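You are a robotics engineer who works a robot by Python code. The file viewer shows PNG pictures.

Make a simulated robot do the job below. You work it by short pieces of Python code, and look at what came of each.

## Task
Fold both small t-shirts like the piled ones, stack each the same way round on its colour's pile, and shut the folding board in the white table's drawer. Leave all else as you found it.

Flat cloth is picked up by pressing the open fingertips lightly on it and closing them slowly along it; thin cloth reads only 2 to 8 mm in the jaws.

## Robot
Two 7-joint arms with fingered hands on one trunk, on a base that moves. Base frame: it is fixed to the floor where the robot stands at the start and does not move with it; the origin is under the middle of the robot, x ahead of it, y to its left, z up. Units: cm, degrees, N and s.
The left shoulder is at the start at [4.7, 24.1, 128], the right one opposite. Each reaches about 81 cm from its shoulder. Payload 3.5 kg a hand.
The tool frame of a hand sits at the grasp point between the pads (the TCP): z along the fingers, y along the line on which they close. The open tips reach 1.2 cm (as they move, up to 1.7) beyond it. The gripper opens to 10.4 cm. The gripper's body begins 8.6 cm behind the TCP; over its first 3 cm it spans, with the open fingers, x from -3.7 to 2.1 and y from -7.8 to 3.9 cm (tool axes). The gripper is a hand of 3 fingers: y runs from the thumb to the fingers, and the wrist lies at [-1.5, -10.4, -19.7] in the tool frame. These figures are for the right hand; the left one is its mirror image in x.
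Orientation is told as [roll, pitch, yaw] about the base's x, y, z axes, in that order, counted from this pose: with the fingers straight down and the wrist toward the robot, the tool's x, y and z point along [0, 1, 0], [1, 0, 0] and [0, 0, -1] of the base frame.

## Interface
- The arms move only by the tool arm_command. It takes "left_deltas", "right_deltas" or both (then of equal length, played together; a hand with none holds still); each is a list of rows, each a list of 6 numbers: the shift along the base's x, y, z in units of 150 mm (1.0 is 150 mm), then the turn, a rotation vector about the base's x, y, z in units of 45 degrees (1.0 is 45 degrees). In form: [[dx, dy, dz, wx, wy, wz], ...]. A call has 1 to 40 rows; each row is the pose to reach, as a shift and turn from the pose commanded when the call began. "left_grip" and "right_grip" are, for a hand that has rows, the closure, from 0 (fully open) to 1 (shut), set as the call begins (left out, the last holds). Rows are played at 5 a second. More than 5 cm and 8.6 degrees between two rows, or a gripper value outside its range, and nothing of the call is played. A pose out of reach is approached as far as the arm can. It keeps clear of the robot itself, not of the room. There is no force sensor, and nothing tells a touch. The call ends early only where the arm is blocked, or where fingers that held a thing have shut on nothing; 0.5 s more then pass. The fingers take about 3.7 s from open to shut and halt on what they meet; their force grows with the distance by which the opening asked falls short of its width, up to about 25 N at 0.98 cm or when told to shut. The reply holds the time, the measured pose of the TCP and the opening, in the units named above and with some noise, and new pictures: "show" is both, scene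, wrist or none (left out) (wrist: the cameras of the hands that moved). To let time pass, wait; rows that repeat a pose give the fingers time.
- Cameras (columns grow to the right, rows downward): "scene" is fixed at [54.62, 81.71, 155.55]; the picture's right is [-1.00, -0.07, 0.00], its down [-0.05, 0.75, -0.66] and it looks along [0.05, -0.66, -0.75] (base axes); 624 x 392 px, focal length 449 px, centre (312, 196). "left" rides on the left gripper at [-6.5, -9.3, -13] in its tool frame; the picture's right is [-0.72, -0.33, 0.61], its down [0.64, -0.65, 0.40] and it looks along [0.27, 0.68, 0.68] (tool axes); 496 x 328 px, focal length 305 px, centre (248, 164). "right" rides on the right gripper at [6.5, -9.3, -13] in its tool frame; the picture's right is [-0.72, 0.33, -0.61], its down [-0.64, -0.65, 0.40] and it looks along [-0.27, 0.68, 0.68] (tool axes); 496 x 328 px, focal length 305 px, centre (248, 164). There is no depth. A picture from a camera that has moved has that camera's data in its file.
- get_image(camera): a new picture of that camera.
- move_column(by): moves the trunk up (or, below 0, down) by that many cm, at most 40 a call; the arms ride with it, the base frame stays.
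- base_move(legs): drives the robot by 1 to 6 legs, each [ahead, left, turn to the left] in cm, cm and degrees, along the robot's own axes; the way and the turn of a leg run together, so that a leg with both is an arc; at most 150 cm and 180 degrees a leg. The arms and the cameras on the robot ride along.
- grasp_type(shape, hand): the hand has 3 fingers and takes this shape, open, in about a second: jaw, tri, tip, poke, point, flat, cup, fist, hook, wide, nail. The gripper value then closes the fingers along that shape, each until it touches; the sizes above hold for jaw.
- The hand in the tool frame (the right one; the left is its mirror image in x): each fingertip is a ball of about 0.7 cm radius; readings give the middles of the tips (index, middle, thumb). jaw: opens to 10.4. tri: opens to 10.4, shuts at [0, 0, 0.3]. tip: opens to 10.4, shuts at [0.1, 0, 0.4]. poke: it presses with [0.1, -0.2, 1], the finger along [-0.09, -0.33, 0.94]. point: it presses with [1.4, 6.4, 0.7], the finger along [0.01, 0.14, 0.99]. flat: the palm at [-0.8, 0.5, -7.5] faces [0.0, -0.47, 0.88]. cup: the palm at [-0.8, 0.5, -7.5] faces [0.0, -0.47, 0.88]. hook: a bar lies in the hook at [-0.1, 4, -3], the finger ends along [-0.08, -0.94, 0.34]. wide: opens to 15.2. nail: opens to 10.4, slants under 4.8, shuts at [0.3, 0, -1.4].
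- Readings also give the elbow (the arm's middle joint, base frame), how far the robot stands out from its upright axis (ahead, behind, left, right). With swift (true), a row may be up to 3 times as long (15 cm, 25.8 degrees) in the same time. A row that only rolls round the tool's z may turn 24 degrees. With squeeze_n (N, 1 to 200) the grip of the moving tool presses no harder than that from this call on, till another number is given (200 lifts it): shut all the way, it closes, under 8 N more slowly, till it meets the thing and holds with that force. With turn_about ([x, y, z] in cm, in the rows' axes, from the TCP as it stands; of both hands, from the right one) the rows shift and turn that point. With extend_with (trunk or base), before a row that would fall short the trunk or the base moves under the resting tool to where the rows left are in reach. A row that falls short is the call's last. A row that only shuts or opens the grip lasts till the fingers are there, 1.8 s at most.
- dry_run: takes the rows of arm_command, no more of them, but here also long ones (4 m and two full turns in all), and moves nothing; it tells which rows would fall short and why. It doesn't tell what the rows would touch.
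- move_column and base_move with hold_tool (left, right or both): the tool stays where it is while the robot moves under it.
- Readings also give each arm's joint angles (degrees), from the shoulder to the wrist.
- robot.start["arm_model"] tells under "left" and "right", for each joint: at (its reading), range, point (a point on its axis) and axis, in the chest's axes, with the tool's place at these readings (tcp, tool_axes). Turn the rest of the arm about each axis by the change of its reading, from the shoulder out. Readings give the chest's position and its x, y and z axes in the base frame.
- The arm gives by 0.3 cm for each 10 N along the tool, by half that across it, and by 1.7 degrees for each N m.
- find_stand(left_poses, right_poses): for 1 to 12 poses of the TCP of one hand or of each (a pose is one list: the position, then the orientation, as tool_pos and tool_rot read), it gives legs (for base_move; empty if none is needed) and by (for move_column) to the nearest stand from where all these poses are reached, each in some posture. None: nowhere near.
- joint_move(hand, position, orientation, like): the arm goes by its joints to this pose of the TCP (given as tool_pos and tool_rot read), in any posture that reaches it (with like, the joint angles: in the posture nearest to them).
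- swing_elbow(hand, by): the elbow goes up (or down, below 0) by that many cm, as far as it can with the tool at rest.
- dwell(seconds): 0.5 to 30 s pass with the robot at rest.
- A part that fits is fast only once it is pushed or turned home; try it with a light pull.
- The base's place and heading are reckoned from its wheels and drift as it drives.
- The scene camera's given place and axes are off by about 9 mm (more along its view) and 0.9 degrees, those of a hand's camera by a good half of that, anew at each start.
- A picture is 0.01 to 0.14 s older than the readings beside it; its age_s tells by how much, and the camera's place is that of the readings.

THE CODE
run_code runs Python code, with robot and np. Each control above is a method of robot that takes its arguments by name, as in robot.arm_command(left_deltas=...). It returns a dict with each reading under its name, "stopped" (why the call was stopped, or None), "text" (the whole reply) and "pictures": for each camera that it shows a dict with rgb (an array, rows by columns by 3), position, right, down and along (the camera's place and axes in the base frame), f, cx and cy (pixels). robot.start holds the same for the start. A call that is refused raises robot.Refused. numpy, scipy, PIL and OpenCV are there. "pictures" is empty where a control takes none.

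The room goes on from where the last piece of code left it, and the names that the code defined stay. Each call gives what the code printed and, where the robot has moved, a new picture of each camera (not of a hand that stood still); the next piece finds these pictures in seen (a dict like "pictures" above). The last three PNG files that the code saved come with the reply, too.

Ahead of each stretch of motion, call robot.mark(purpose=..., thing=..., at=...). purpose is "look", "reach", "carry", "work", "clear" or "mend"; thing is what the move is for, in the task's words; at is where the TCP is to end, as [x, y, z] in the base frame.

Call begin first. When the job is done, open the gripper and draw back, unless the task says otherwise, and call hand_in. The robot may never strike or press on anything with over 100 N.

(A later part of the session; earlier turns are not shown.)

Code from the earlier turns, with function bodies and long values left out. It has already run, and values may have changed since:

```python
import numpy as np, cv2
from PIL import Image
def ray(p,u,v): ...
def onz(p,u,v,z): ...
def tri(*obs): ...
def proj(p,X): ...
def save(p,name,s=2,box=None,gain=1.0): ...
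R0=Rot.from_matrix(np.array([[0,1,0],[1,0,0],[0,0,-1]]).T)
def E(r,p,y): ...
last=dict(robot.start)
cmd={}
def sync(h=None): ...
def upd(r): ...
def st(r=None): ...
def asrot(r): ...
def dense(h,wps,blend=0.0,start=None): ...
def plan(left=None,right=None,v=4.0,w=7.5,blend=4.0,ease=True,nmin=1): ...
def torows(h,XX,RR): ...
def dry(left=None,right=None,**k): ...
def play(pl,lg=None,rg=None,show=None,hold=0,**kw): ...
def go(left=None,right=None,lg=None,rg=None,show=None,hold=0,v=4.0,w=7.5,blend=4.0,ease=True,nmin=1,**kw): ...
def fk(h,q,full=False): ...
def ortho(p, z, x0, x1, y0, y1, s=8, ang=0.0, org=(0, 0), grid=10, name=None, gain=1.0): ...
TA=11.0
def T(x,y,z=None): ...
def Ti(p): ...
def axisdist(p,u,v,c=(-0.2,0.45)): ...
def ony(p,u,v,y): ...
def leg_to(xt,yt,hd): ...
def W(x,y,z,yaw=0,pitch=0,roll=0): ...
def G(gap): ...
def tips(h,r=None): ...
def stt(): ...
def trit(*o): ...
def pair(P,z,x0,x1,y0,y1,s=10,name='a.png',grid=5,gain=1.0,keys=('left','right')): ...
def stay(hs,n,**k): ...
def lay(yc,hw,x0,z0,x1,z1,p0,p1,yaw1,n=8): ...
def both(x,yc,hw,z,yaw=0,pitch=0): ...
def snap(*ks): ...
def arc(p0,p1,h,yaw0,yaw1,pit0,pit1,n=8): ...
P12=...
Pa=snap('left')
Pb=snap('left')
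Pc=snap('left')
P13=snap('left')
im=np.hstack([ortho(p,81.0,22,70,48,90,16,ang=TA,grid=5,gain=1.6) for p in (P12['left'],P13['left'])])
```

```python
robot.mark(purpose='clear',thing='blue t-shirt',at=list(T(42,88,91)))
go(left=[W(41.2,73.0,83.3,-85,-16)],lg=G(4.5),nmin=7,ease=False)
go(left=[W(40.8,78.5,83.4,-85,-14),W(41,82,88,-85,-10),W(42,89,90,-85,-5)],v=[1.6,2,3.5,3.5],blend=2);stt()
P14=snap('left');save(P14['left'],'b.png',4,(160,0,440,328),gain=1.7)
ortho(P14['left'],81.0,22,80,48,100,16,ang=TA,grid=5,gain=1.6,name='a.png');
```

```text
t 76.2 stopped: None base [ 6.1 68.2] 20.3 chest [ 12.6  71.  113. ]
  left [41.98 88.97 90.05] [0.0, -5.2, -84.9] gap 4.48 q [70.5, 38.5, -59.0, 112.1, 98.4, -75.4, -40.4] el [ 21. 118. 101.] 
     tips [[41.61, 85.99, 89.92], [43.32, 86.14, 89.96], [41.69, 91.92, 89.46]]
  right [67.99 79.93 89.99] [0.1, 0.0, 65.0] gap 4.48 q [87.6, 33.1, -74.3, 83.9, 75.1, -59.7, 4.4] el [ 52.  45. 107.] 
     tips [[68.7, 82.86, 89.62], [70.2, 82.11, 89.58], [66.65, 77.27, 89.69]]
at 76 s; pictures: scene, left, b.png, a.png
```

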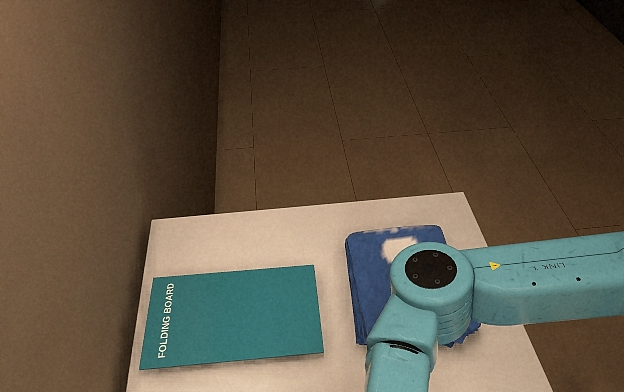

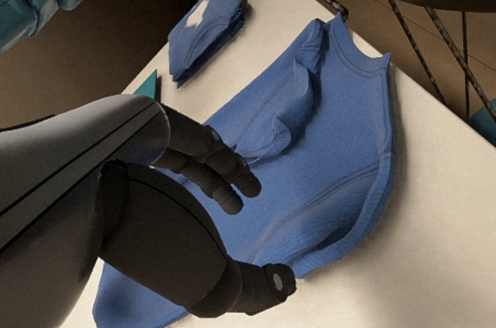

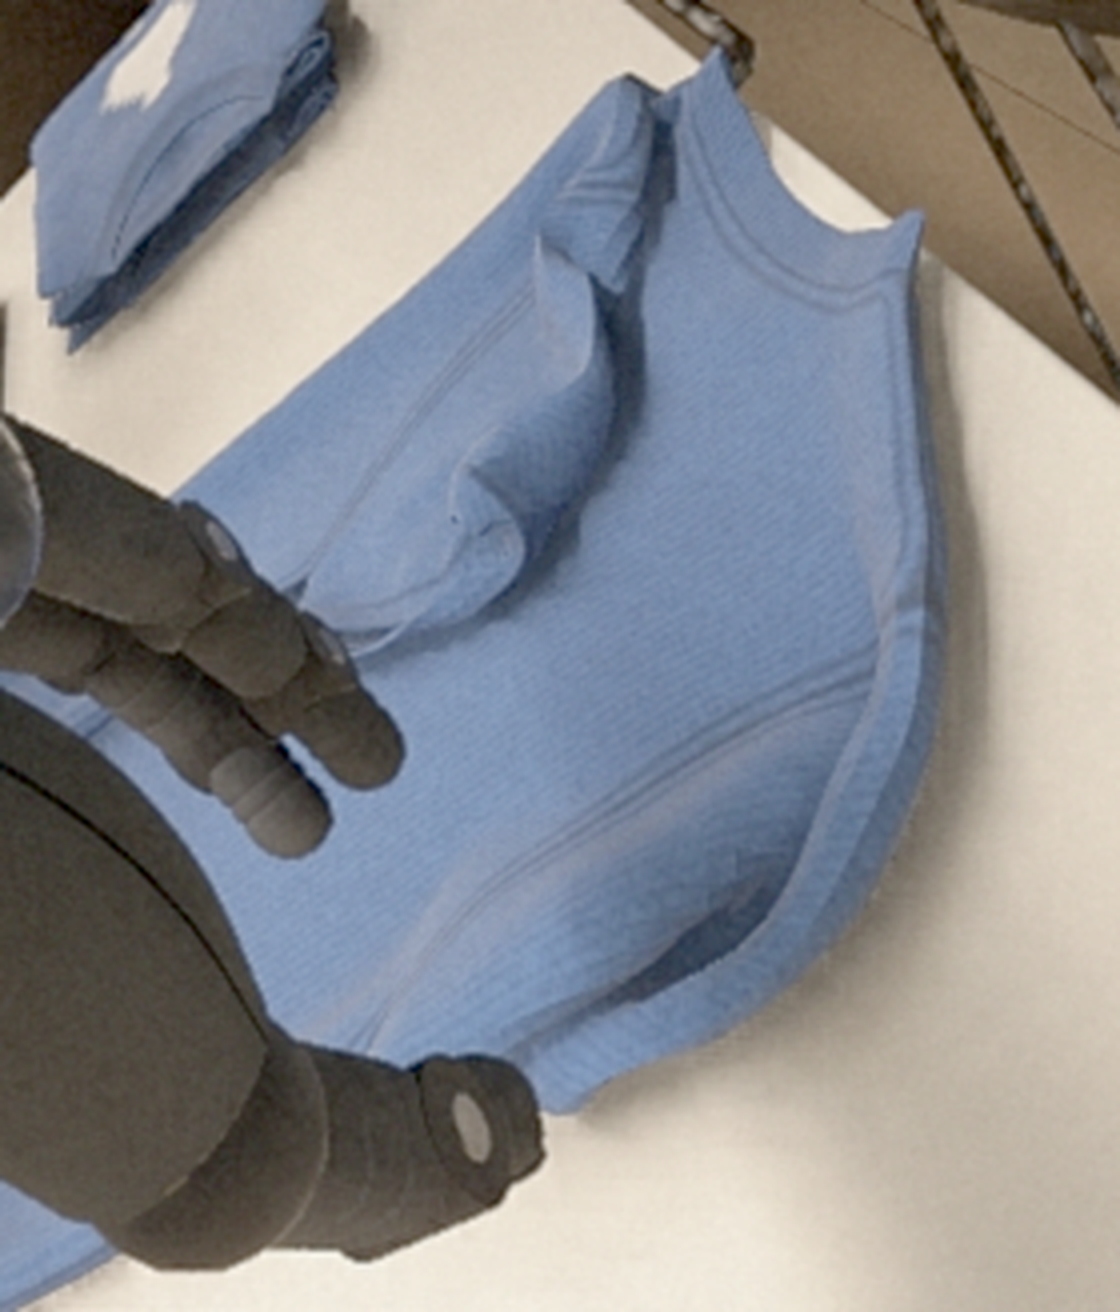

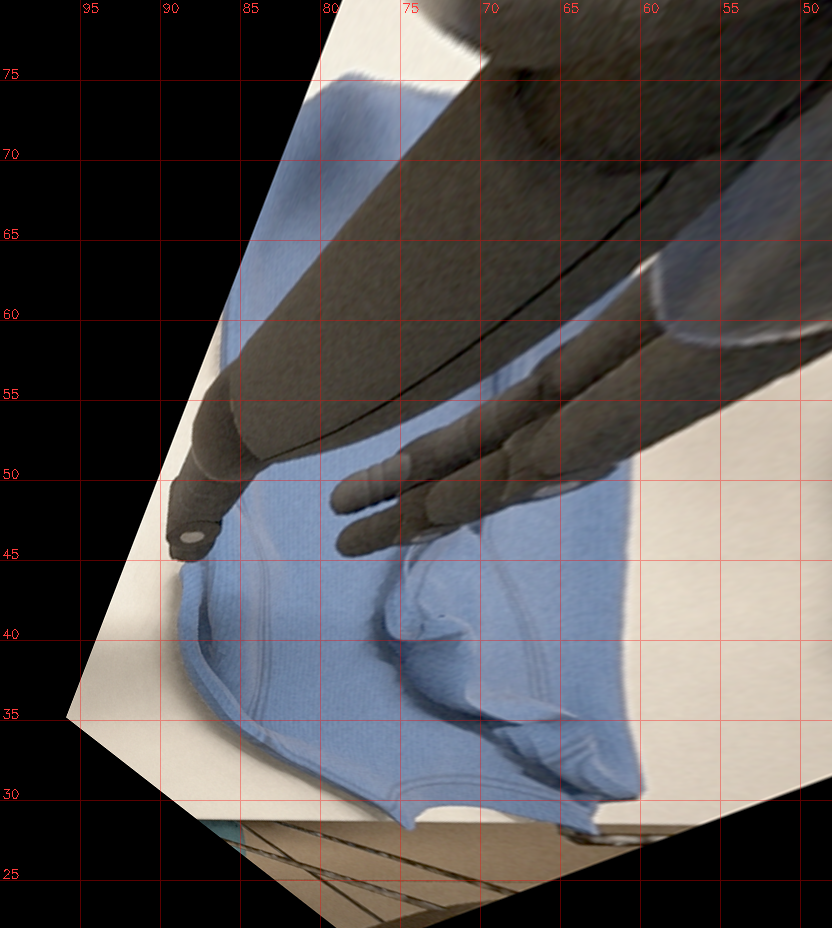

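```python
def at_tip(h,i,x,y,z,yaw,pitch,roll=0,tip=None):
    Rm=E(roll,pitch,yaw+TA);t=np.array(last[h+'_fingertips'][i] if tip is None else tip)
    return (T(x,y,z)-(Rm*R0).as_matrix()@t,Rm)
a=at_tip('left',2,43,88.1,84,-85,-28);b=at_tip('left',2,43,88.1,80.72,-85,-28)
c=at_tip('left',2,42.2,91.5,80.72,-85,-28);d=at_tip('left',2,40.5,94.8,80.72,-85,-28);e=at_tip('left',2,41.5,96,87,-85,-10)
r=dry(left=[a,b,c,d,e])
if 'short' not in r['text']:
    robot.mark(purpose='mend',thing='blue t-shirt',at=list(d[0]))
    go(left=[a,b],v=[3,3,1.2],blend=1.5);stt();Pa=snap('left')
    go(left=[c,d],v=1.2,blend=2);stt();Pb=snap('left')
    Image.fromarray((255*(np.hstack([p['left']['rgb'][:,120:] for p in (Pa,Pb)])/255.)**(1/1.6)).astype(np.uint8)).resize((1504,656),Image.LANCZOS).save('a.png')
```

```text
every row is in reach
left fingertips at the last pose, as now bent (base frame): [[23.5, 96.4, 88.0], [25.1, 96.8, 88.0], [22.5, 102.1, 87.0]]
t 77.9 stopped: None base [ 6.1 68.2] 20.3 chest [ 12.6  71.  113. ]
  left [43.31 85.55 82.59] [-0.1, -28.1, -85.0] gap 4.44 q [51.5, 35.4, -54.5, 98.3, 110.3, -63.8, -69.0] el [ 18. 115.  94.] 
     tips [[42.92, 82.74, 83.61], [44.62, 82.91, 83.65], [43.06, 87.88, 81.0]]
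  right [67.96 79.92 90.04] [0.1, -0.1, 65.0] gap 4.48 q [87.6, 33.1, -74.3, 83.9, 75.1, -59.7, 4.4] el [ 52.  45. 107.] 
     tips [[68.67, 82.86, 89.68], [70.17, 82.1, 89.63], [66.62, 77.27, 89.73]]
t 80.0 stopped: None base [ 6.1 68.2] 20.3 chest [ 12.6  70.9 113. ]
  left [40.86 92.17 82.7 ] [0.2, -28.0, -85.2] gap 4.52 q [47.9, 44.2, -48.8, 98.7, 116.7, -69.6, -76.2] el [ 14. 118.  95.] 
     tips [[40.46, 89.36, 83.72], [42.16, 89.52, 83.76], [40.62, 94.64, 81.04]]
  right [67.97 79.89 90.01] [0.1, -0.1, 65.0] gap 4.48 q [87.6, 33.1, -74.3, 83.9, 75.1, -59.7, 4.4] el [ 52.  45. 107.] 
     tips [[68.68, 82.83, 89.65], [70.18, 82.07, 89.6], [66.64, 77.24, 89.7]]
at 80 s; pictures: scene, left, a.png
```

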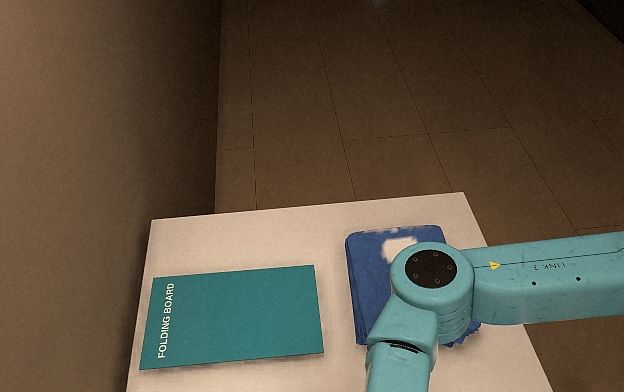

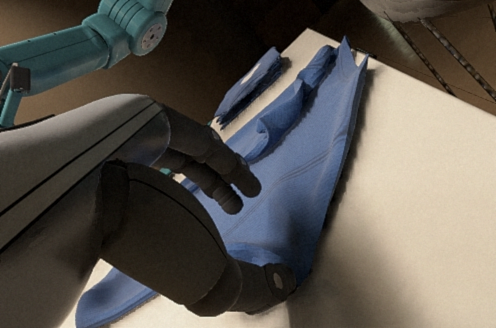

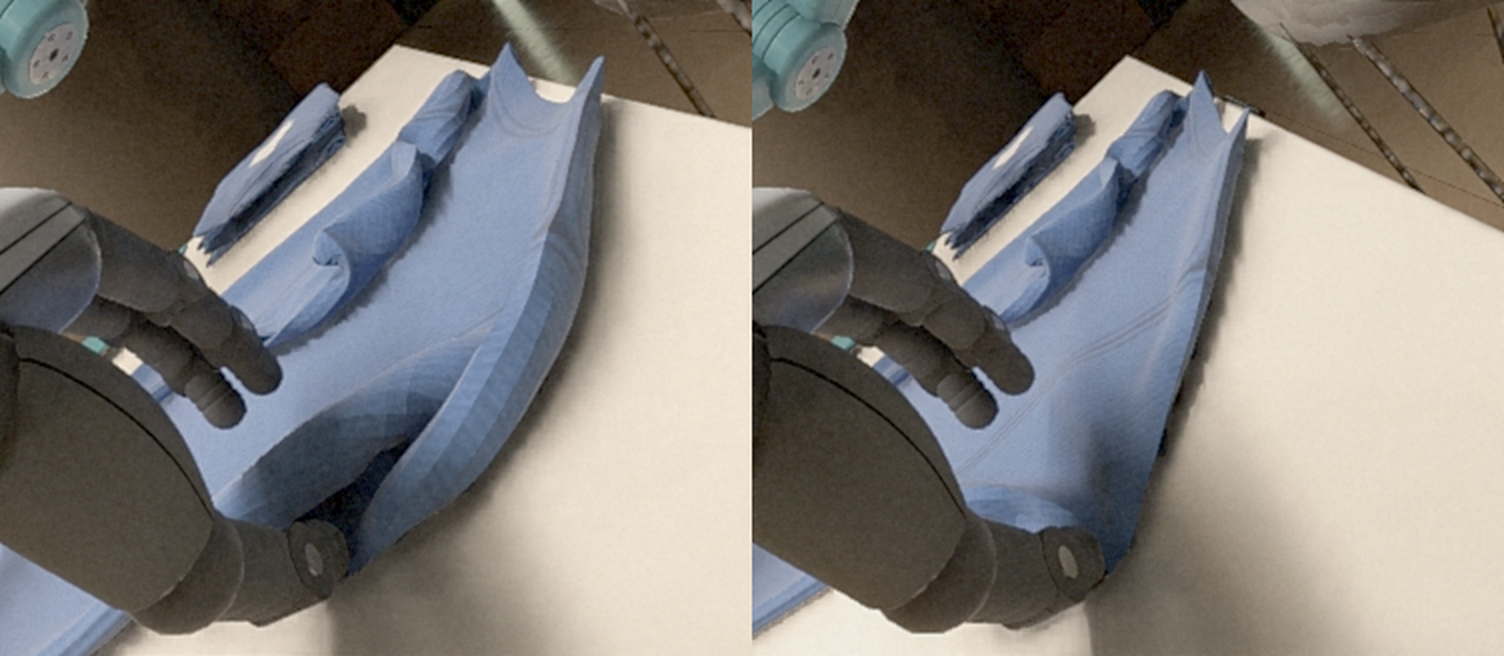

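```python
robot.mark(purpose='reach',thing='blue t-shirt',at=list(T(43,94,81.3)))
go(left=[W(41.2,93,85.5,-85,-22),W(43,95.5,87,-95,0)],v=2.5,blend=2,lg=G(3.5));stt()
P15=snap('left');save(P15['left'],'b.png',4,(160,0,440,328),gain=1.7)
ortho(P15['left'],80.8,22,80,50,105,16,ang=TA,grid=5,gain=1.6,name='a.png');
```

```text
t 81.9 stopped: None base [ 6.1 68.2] 20.3 chest [ 12.6  71.  113. ]
  left [43.04 95.5  87.06] [0.1, 0.2, -95.2] gap 3.48 q [70.8, 39.3, -59.2, 100.9, 100.9, -85.6, -60.3] el [ 21. 118. 101.] 
     tips [[42.21, 93.1, 86.72], [43.91, 92.91, 86.67], [43.37, 98.09, 86.75]]
  right [67.99 79.93 90.  ] [0.1, 0.0, 65.0] gap 4.48 q [87.7, 33.1, -74.3, 83.9, 75.1, -59.8, 4.5] el [ 52.  45. 107.] 
     tips [[68.7, 82.86, 89.63], [70.2, 82.11, 89.59], [66.65, 77.27, 89.7]]
at 82 s; pictures: scene, left, b.png, a.png
```

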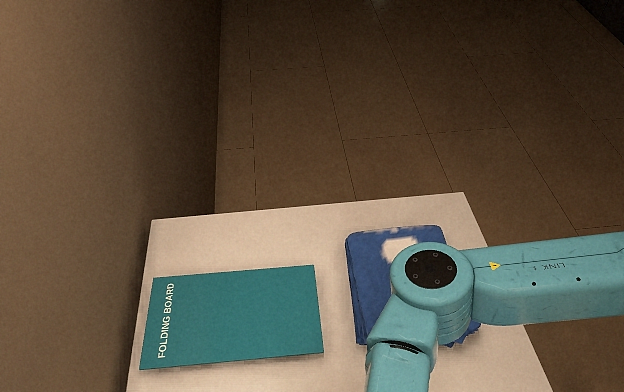

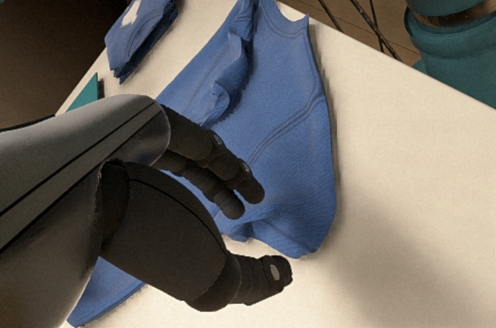

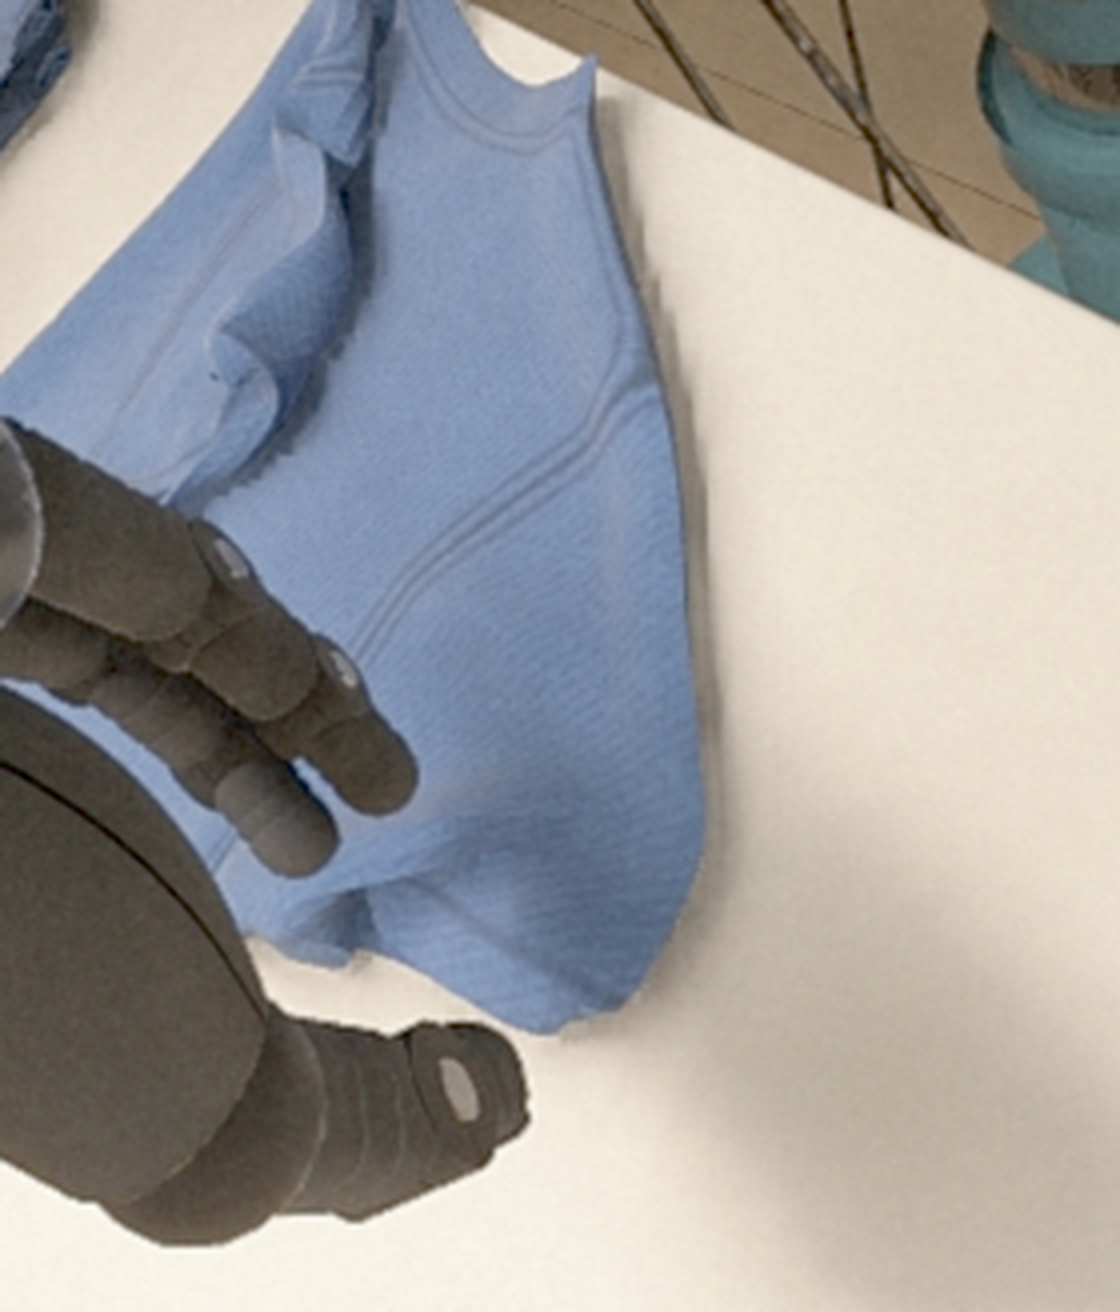

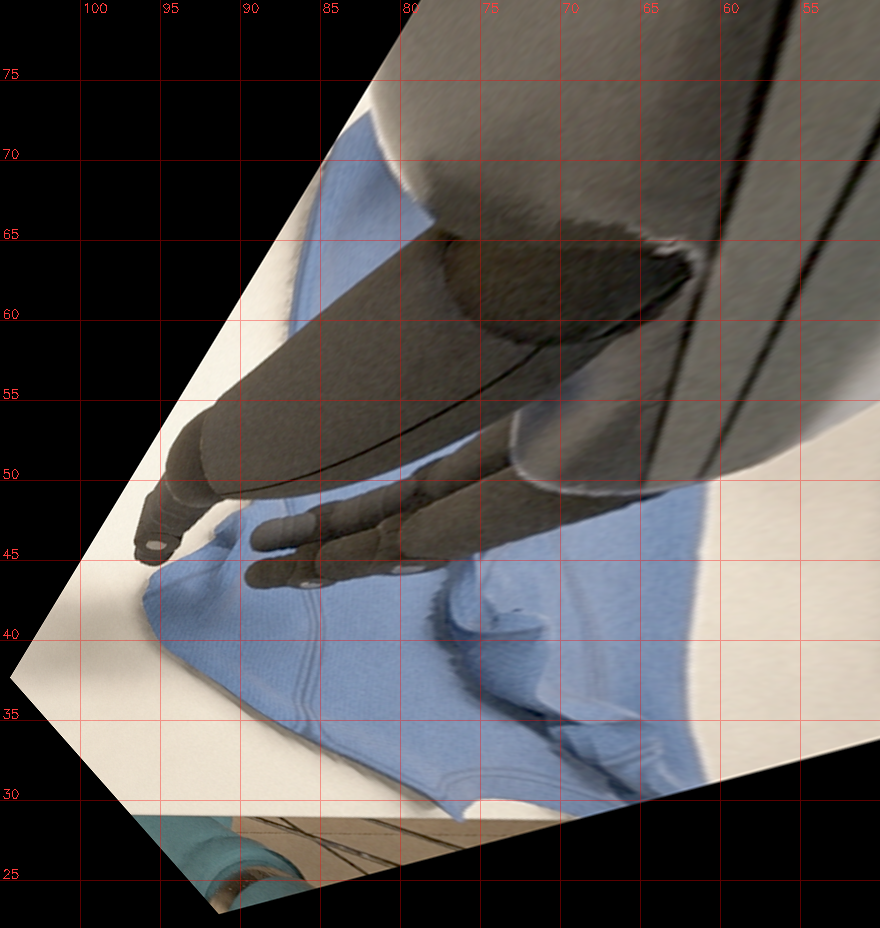

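```python
P15.update(snap('right'))
save(P15['left'],'a.png',9,(55,245,170,328),gain=1.8)
ortho(P15['right'],81.2,50,85,70,100,24,ang=TA,grid=5,gain=1.3,name='b.png');
save(P14['left'],'c.png',9,(80,245,200,328),gain=1.8)
```

```text
at 82 s; pictures: a.png, b.png, c.png
```

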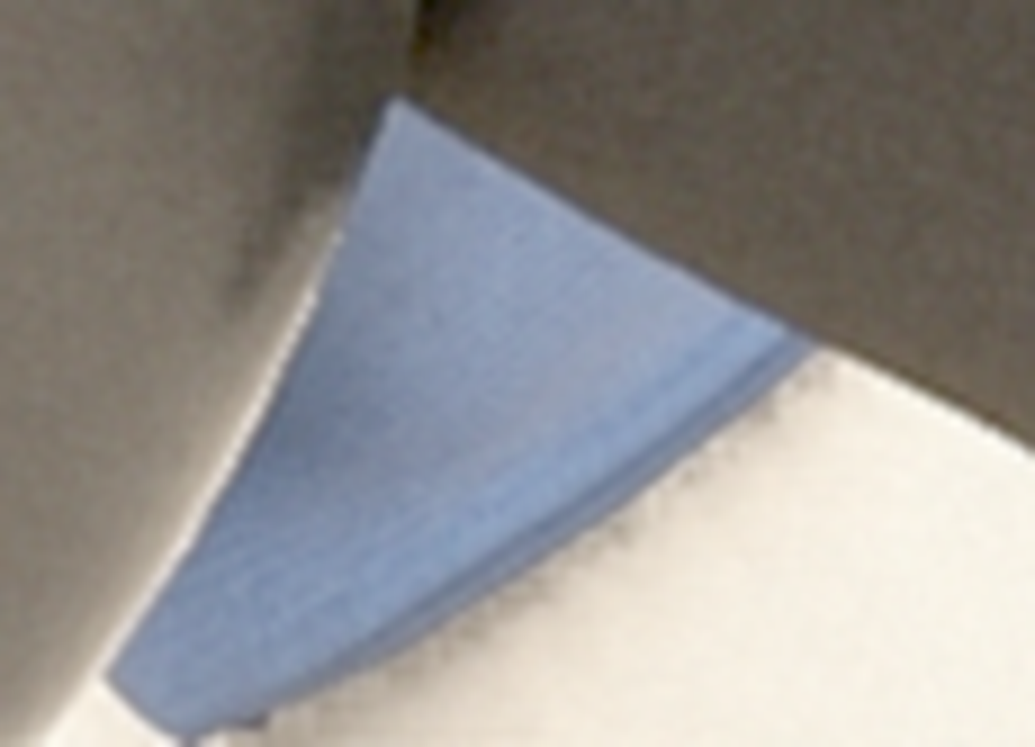

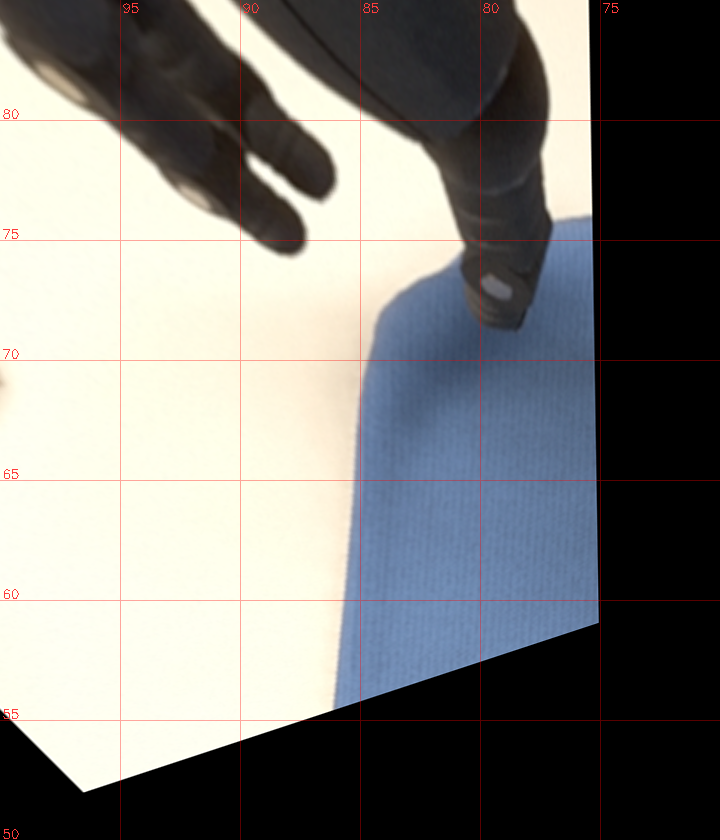

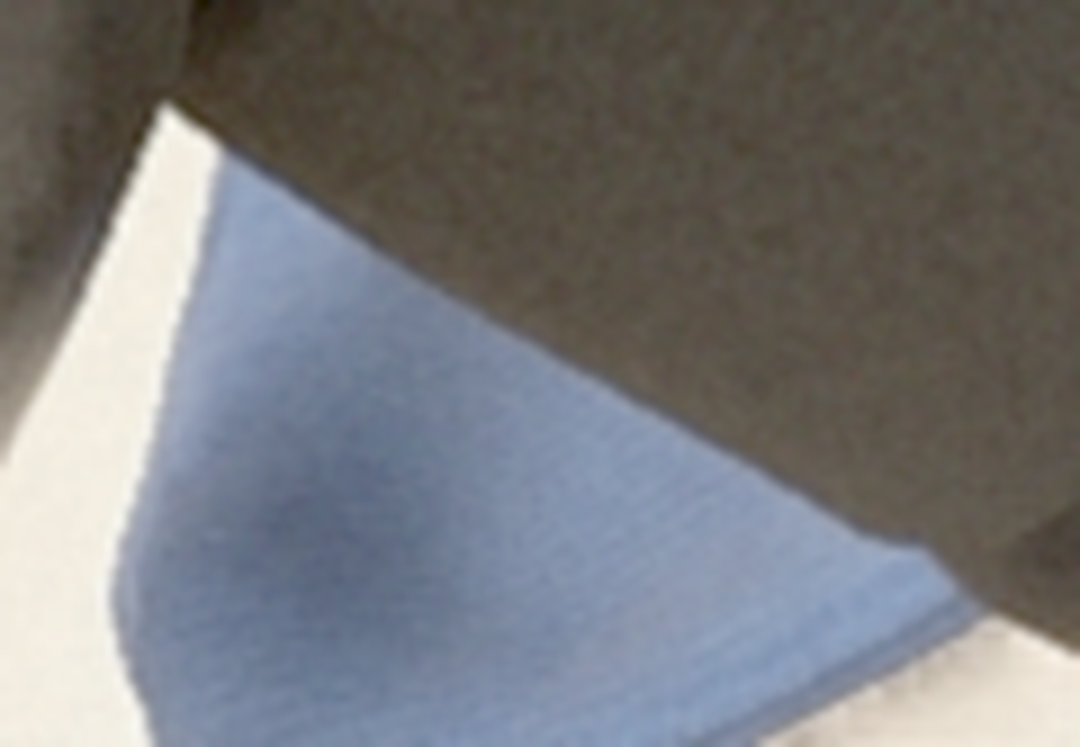

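```python
Lw=[W(42.4,94.4,84,-90,0),W(42.4,94.4,81.05,-90,0)];Rw=[W(70,83.9,85,78,0),W(70,83.9,81.05,78,0)]
r=dry(left=Lw,right=Rw)
if 'short' not in r['text']:
    robot.mark(purpose='reach',thing='blue t-shirt',at=list(Lw[-1][0]))
    go(left=Lw,right=Rw,v=[3,3,1.3],blend=2,rg=G(3.3))
    Pa=snap()
    go(left=[W(42.4,92.9,81.05,-90,0)],right=[W(69.8,83.1,81.05,78,0)],lg=1,rg=1,nmin=6,ease=False,hold=3);stt()
    Pb=snap()
    Image.fromarray((255*(np.vstack([np.hstack([p['left']['rgb'],p['right']['rgb']]) for p in (Pa,Pb)])/255.)**(1/1.6)).astype(np.uint8)).resize((1488,984),Image.LANCZOS).save('a.png')
```

```text
every row is in reach
left fingertips at the last pose, as now bent (base frame): [[23.5, 98.3, 80.7], [25.2, 98.5, 80.7], [23.1, 103.3, 80.8]]
right fingertips at the last pose, as now bent (base frame): [[52.2, 98.7, 80.7], [53.9, 98.6, 80.7], [52.7, 92.7, 80.7]]
t 86.1 stopped: None base [ 6.1 68.2] 20.3 chest [ 12.6  70.9 113. ]
  left [42.49 92.76 81.35] [0.3, -0.2, -90.0] gap 0.0 q [63.6, 38.3, -61.8, 103.1, 92.8, -76.8, -56.4] el [ 20. 117.  98.] 
     tips [[41.8, 92.22, 80.84], [43.63, 92.43, 80.96], [42.52, 93.56, 80.93]]
  right [69.86 83.13 81.4 ] [0.0, 0.0, 77.8] gap 0.0 q [81.2, 21.2, -74.3, 59.5, 85.6, -53.3, -26.8] el [ 52.  51. 103.] 
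     tips [[69.22, 83.45, 81.08], [70.94, 83.27, 80.86], [69.65, 82.02, 80.98]]
at 86 s; pictures: scene, right, left, a.png
```

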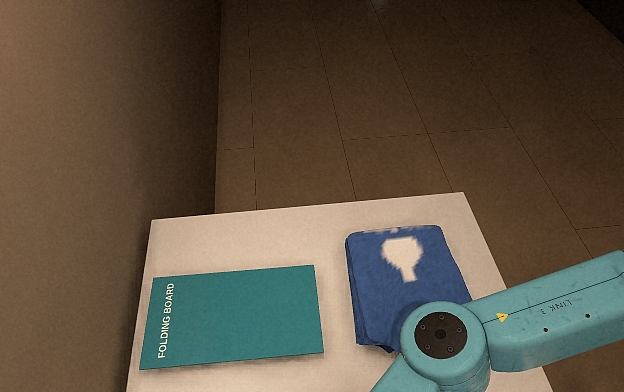

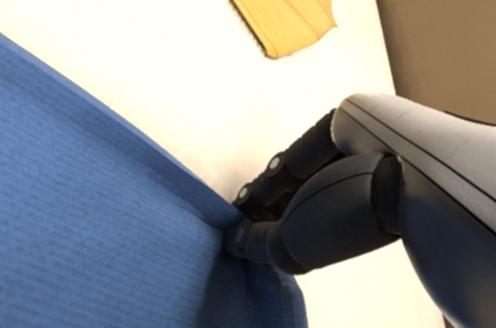

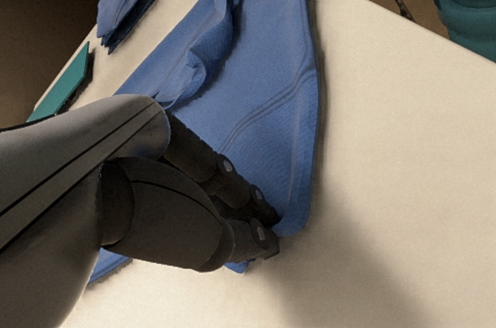

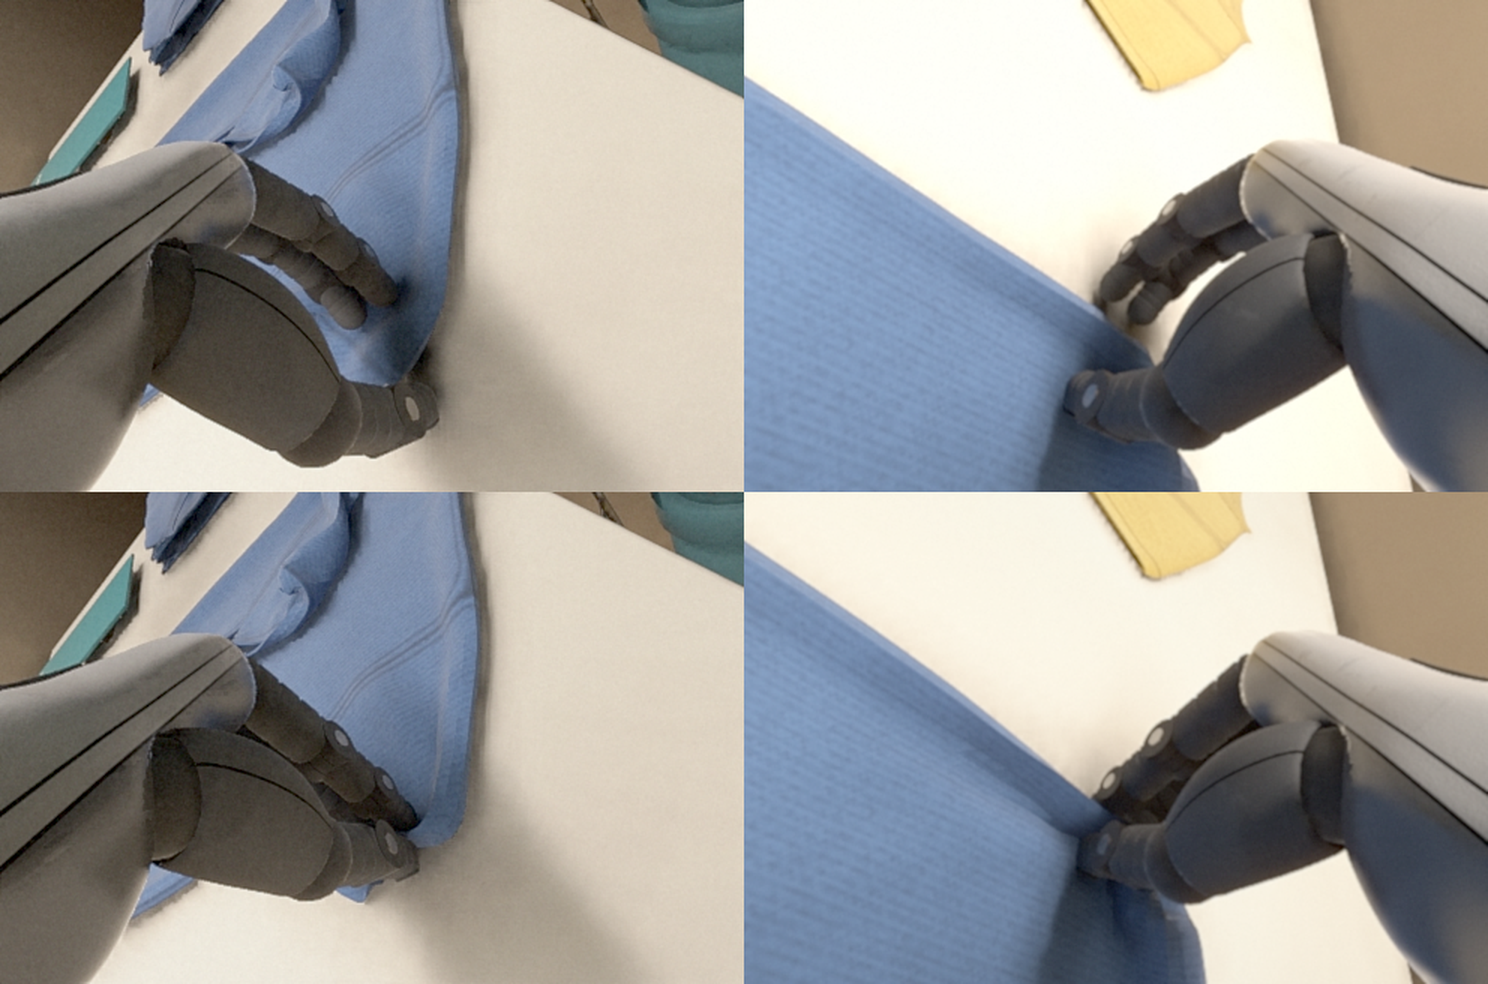

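```python
Lw=arc((42.4,92.9,81.2),(42,69.6,84.3),8.3,-90,-88,0,22);Rw=arc((69.8,83.1,81.2),(71.8,75.2,82.9),3.0,78,85,0,-25)
r=dry(left=Lw,right=Rw)
if 'short' not in r['text']:
    robot.mark(purpose='work',thing='blue t-shirt',at=list(Lw[-1][0]))
    go(left=Lw,right=Rw,v=2.4,blend=1);stt()
    P16=snap();pair(P16,81,22,85,50,100,13,'a.png',gain=1.5)
```

```text
every row is in reach
left fingertips at the last pose, as now bent (base frame): [[27.4, 76.0, 83.7], [29.1, 76.3, 83.8], [27.8, 77.2, 84.2]]
right fingertips at the last pose, as now bent (base frame): [[55.4, 87.8, 82.6], [57.1, 88.2, 82.6], [56.3, 86.6, 82.0]]
t 89.7 stopped: None base [ 6.1 68.2] 20.3 chest [ 12.6  71.  113.1]
  left [42.02 69.51 84.34] [0.2, 21.7, -88.1] gap 0.0 q [87.0, -5.8, -88.7, 93.7, 78.4, -78.5, -9.8] el [ 35.  99. 106.] 
     tips [[41.45, 69.28, 83.77], [43.26, 69.44, 83.91], [42.08, 70.33, 84.22]]
  right [71.82 75.17 82.91] [-0.1, -25.2, 85.0] gap 0.0 q [63.9, 35.8, -51.6, 64.0, 112.3, -51.5, -67.3] el [49. 42. 98.] 
     tips [[71.33, 75.47, 82.59], [72.83, 75.46, 82.64], [71.86, 74.28, 82.19]]
at 90 s; pictures: scene, right, left, a.png
```

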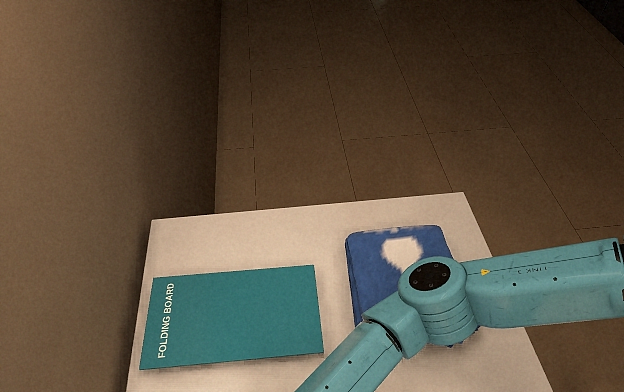

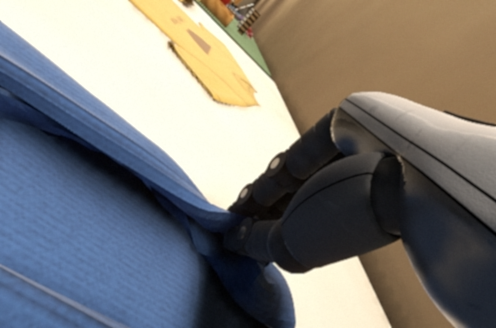

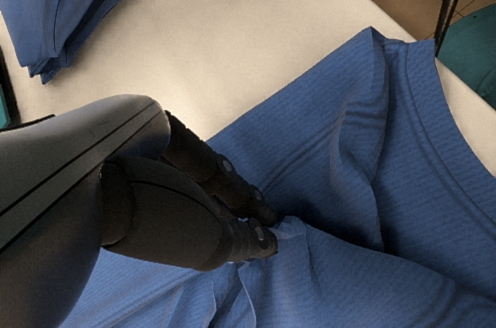

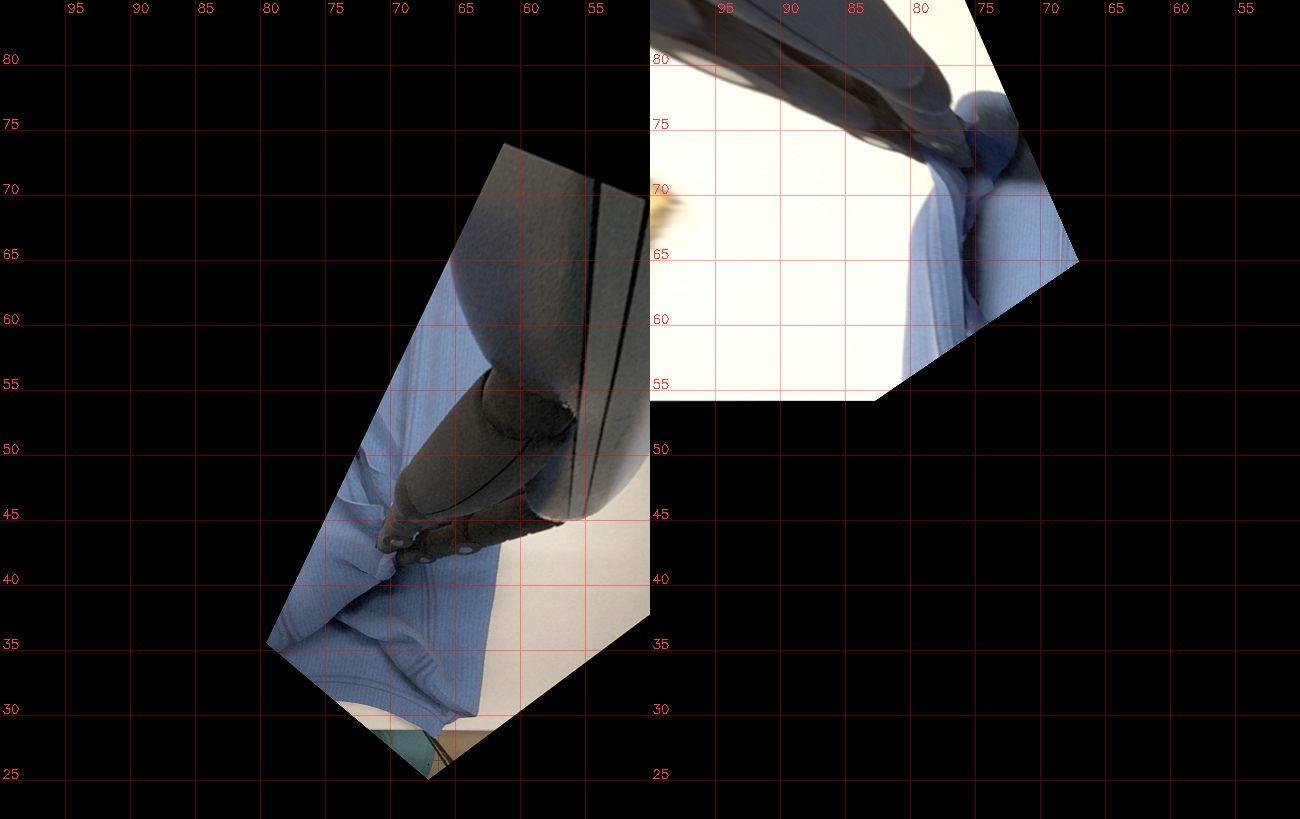

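```python
Lw=[W(42,66.5,84.5,-88,20),W(42,68,91,-80,14),W(45,86,101,-55,12)];Rw=[W(71.8,70.8,83.4,85,-22),W(70,68,90,75,-10),W(64,63,101,50,8)]
r=dry(left=Lw,right=Rw)
if 'short' not in r['text']:
    robot.mark(purpose='clear',thing='blue t-shirt',at=list(Lw[-1][0]))
    stay(['left','right'],1,lg=G(3.5),rg=G(3.5))
    go(left=Lw,right=Rw,v=[1.5,3,4,4],blend=2);stt()
    P17=snap();pair(P17,81,22,85,48,98,13,'a.png',gain=1.4)
```

```text
every row is in reach
left fingertips at the last pose, as now bent (base frame): [[27.6, 92.3, 100.4], [28.8, 93.8, 100.7], [27.3, 93.6, 100.8]]
right fingertips at the last pose, as now bent (base frame): [[50.3, 74.4, 100.6], [51.8, 73.8, 100.6], [50.4, 73.1, 100.8]]
t 94.2 stopped: None base [ 6.1 68.2] 20.3 chest [ 12.6  71.  113.1]
  left [ 45.05  86.02 101.07] [0.0, 12.0, -55.0] gap 3.64 q [102.4, 26.9, -72.3, 109.8, 93.7, -82.0, 8.5] el [ 29. 114. 114.] 
     tips [[45.91, 83.7, 100.13], [47.29, 84.73, 100.13], [43.58, 88.13, 101.39]]
  right [ 64.05  62.94 101.05] [0.0, 7.7, 49.9] gap 3.72 q [94.7, 57.8, -63.6, 107.0, 83.4, -83.2, 18.2] el [ 48.  33. 112.] 
     tips [[65.11, 65.1, 100.26], [66.41, 64.01, 100.31], [62.4, 61.0, 101.15]]
at 94 s; pictures: scene, right, left, a.png
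```

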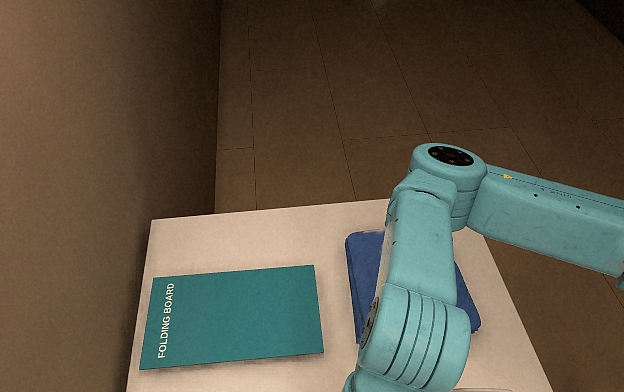

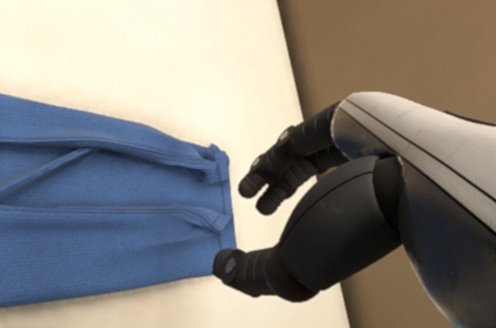

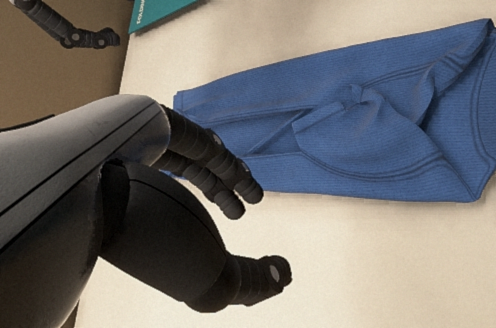

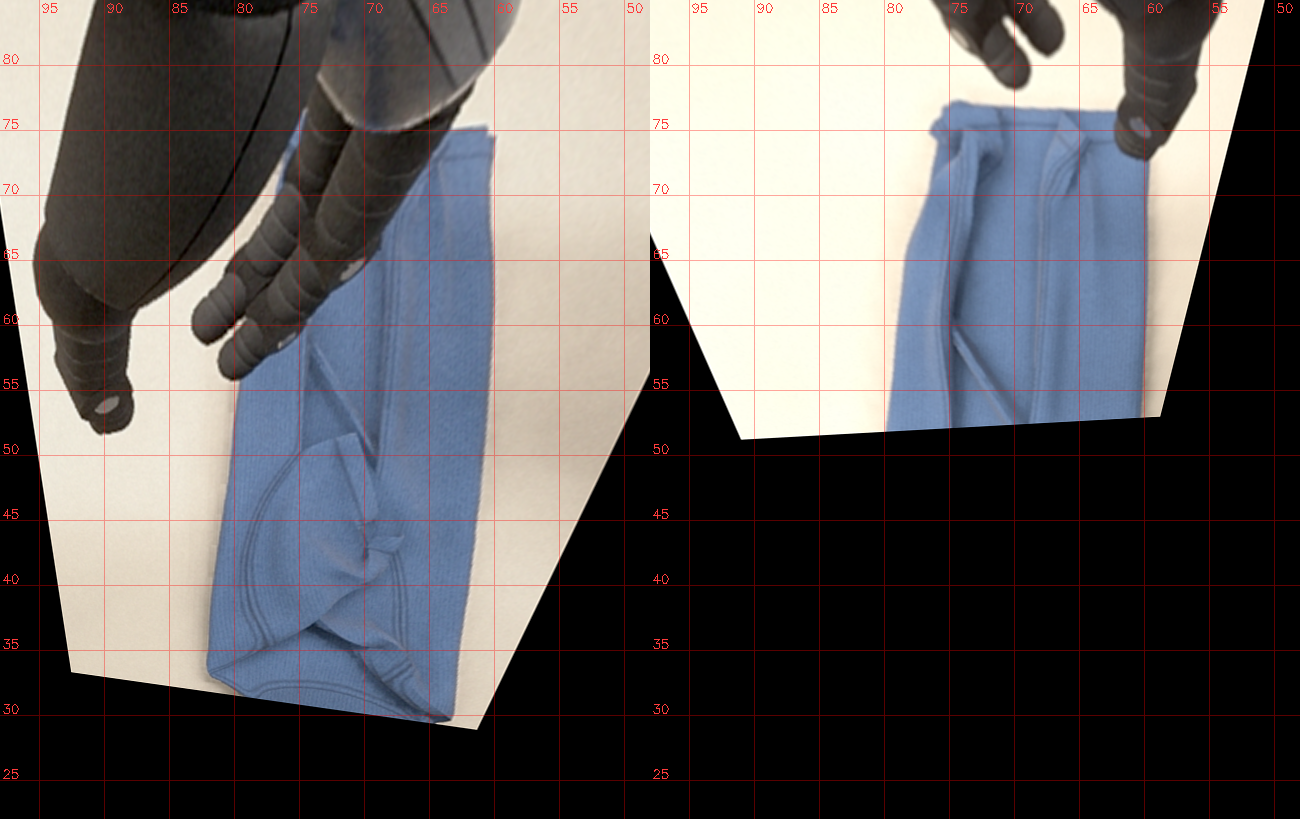

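```python
robot.mark(purpose='reach',thing='blue t-shirt',at=list(T(75,74,81.3)))
r=upd(robot.base_move(legs=[[0,0,-20]],hold_tool='both'));sync();stt()
Lw=[W(62,82,95,-35,3),W(73,75.5,88,-25,0)];Rw=[W(69,61,95,35,3),W(73,61,88,25,0)]
r=dry(left=Lw,right=Rw)
if 'short' not in r['text']:
    go(left=Lw,right=Rw,v=4.5,w=8);stt()
    P18=snap();pair(P18,81,55,85,52,85,22,'a.png',gain=1.4)
```

```text
t 97.7 stopped: None base [ 6.4 68.2] -0.1 chest [ 13.1  68.5 113. ]
  left [ 45.07  85.83 101.03] [-0.4, 12.0, -55.4] gap 3.64 q [101.3, 57.2, -67.6, 130.2, 97.0, -83.2, 19.0] el [ 33. 117. 114.] 
     tips [[45.92, 83.49, 100.1], [47.3, 84.51, 100.08], [43.61, 87.94, 101.35]]
  right [ 64.02  62.81 101.  ] [0.0, 8.0, 49.7] gap 3.72 q [100.1, 23.3, -69.8, 82.2, 81.8, -80.7, 8.2] el [ 44.  35. 113.] 
     tips [[65.09, 64.97, 100.2], [66.39, 63.87, 100.25], [62.37, 60.88, 101.11]]
every row is in reach
left fingertips at the last pose, as now bent (base frame): [[59.5, 86.9, 87.6], [59.9, 88.5, 87.6], [54.7, 88.7, 87.7]]
right fingertips at the last pose, as now bent (base frame): [[61.7, 75.8, 87.6], [62.6, 74.3, 87.6], [57.9, 72.3, 87.7]]
t 100.2 stopped: None base [ 6.4 68.2] -0.1 chest [ 13.   68.5 113.1]
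  left [72.95 75.52 88.01] [0.3, 0.0, -25.0] gap 3.6 q [89.4, 19.9, -79.2, 70.4, 60.4, -59.2, 28.2] el [ 44. 100. 107.] 
     tips [[74.99, 73.88, 87.59], [75.67, 75.46, 87.59], [70.61, 76.61, 87.79]]
  right [72.97 61.03 87.99] [-0.1, 0.0, 25.2] gap 3.72 q [86.7, 21.0, -74.6, 71.5, 58.3, -61.2, 26.3] el [ 44.  36. 106.] 
     tips [[74.92, 62.59, 87.52], [75.63, 61.05, 87.57], [70.67, 59.96, 87.75]]
at 100 s; pictures: scene, right, left, a.png
```

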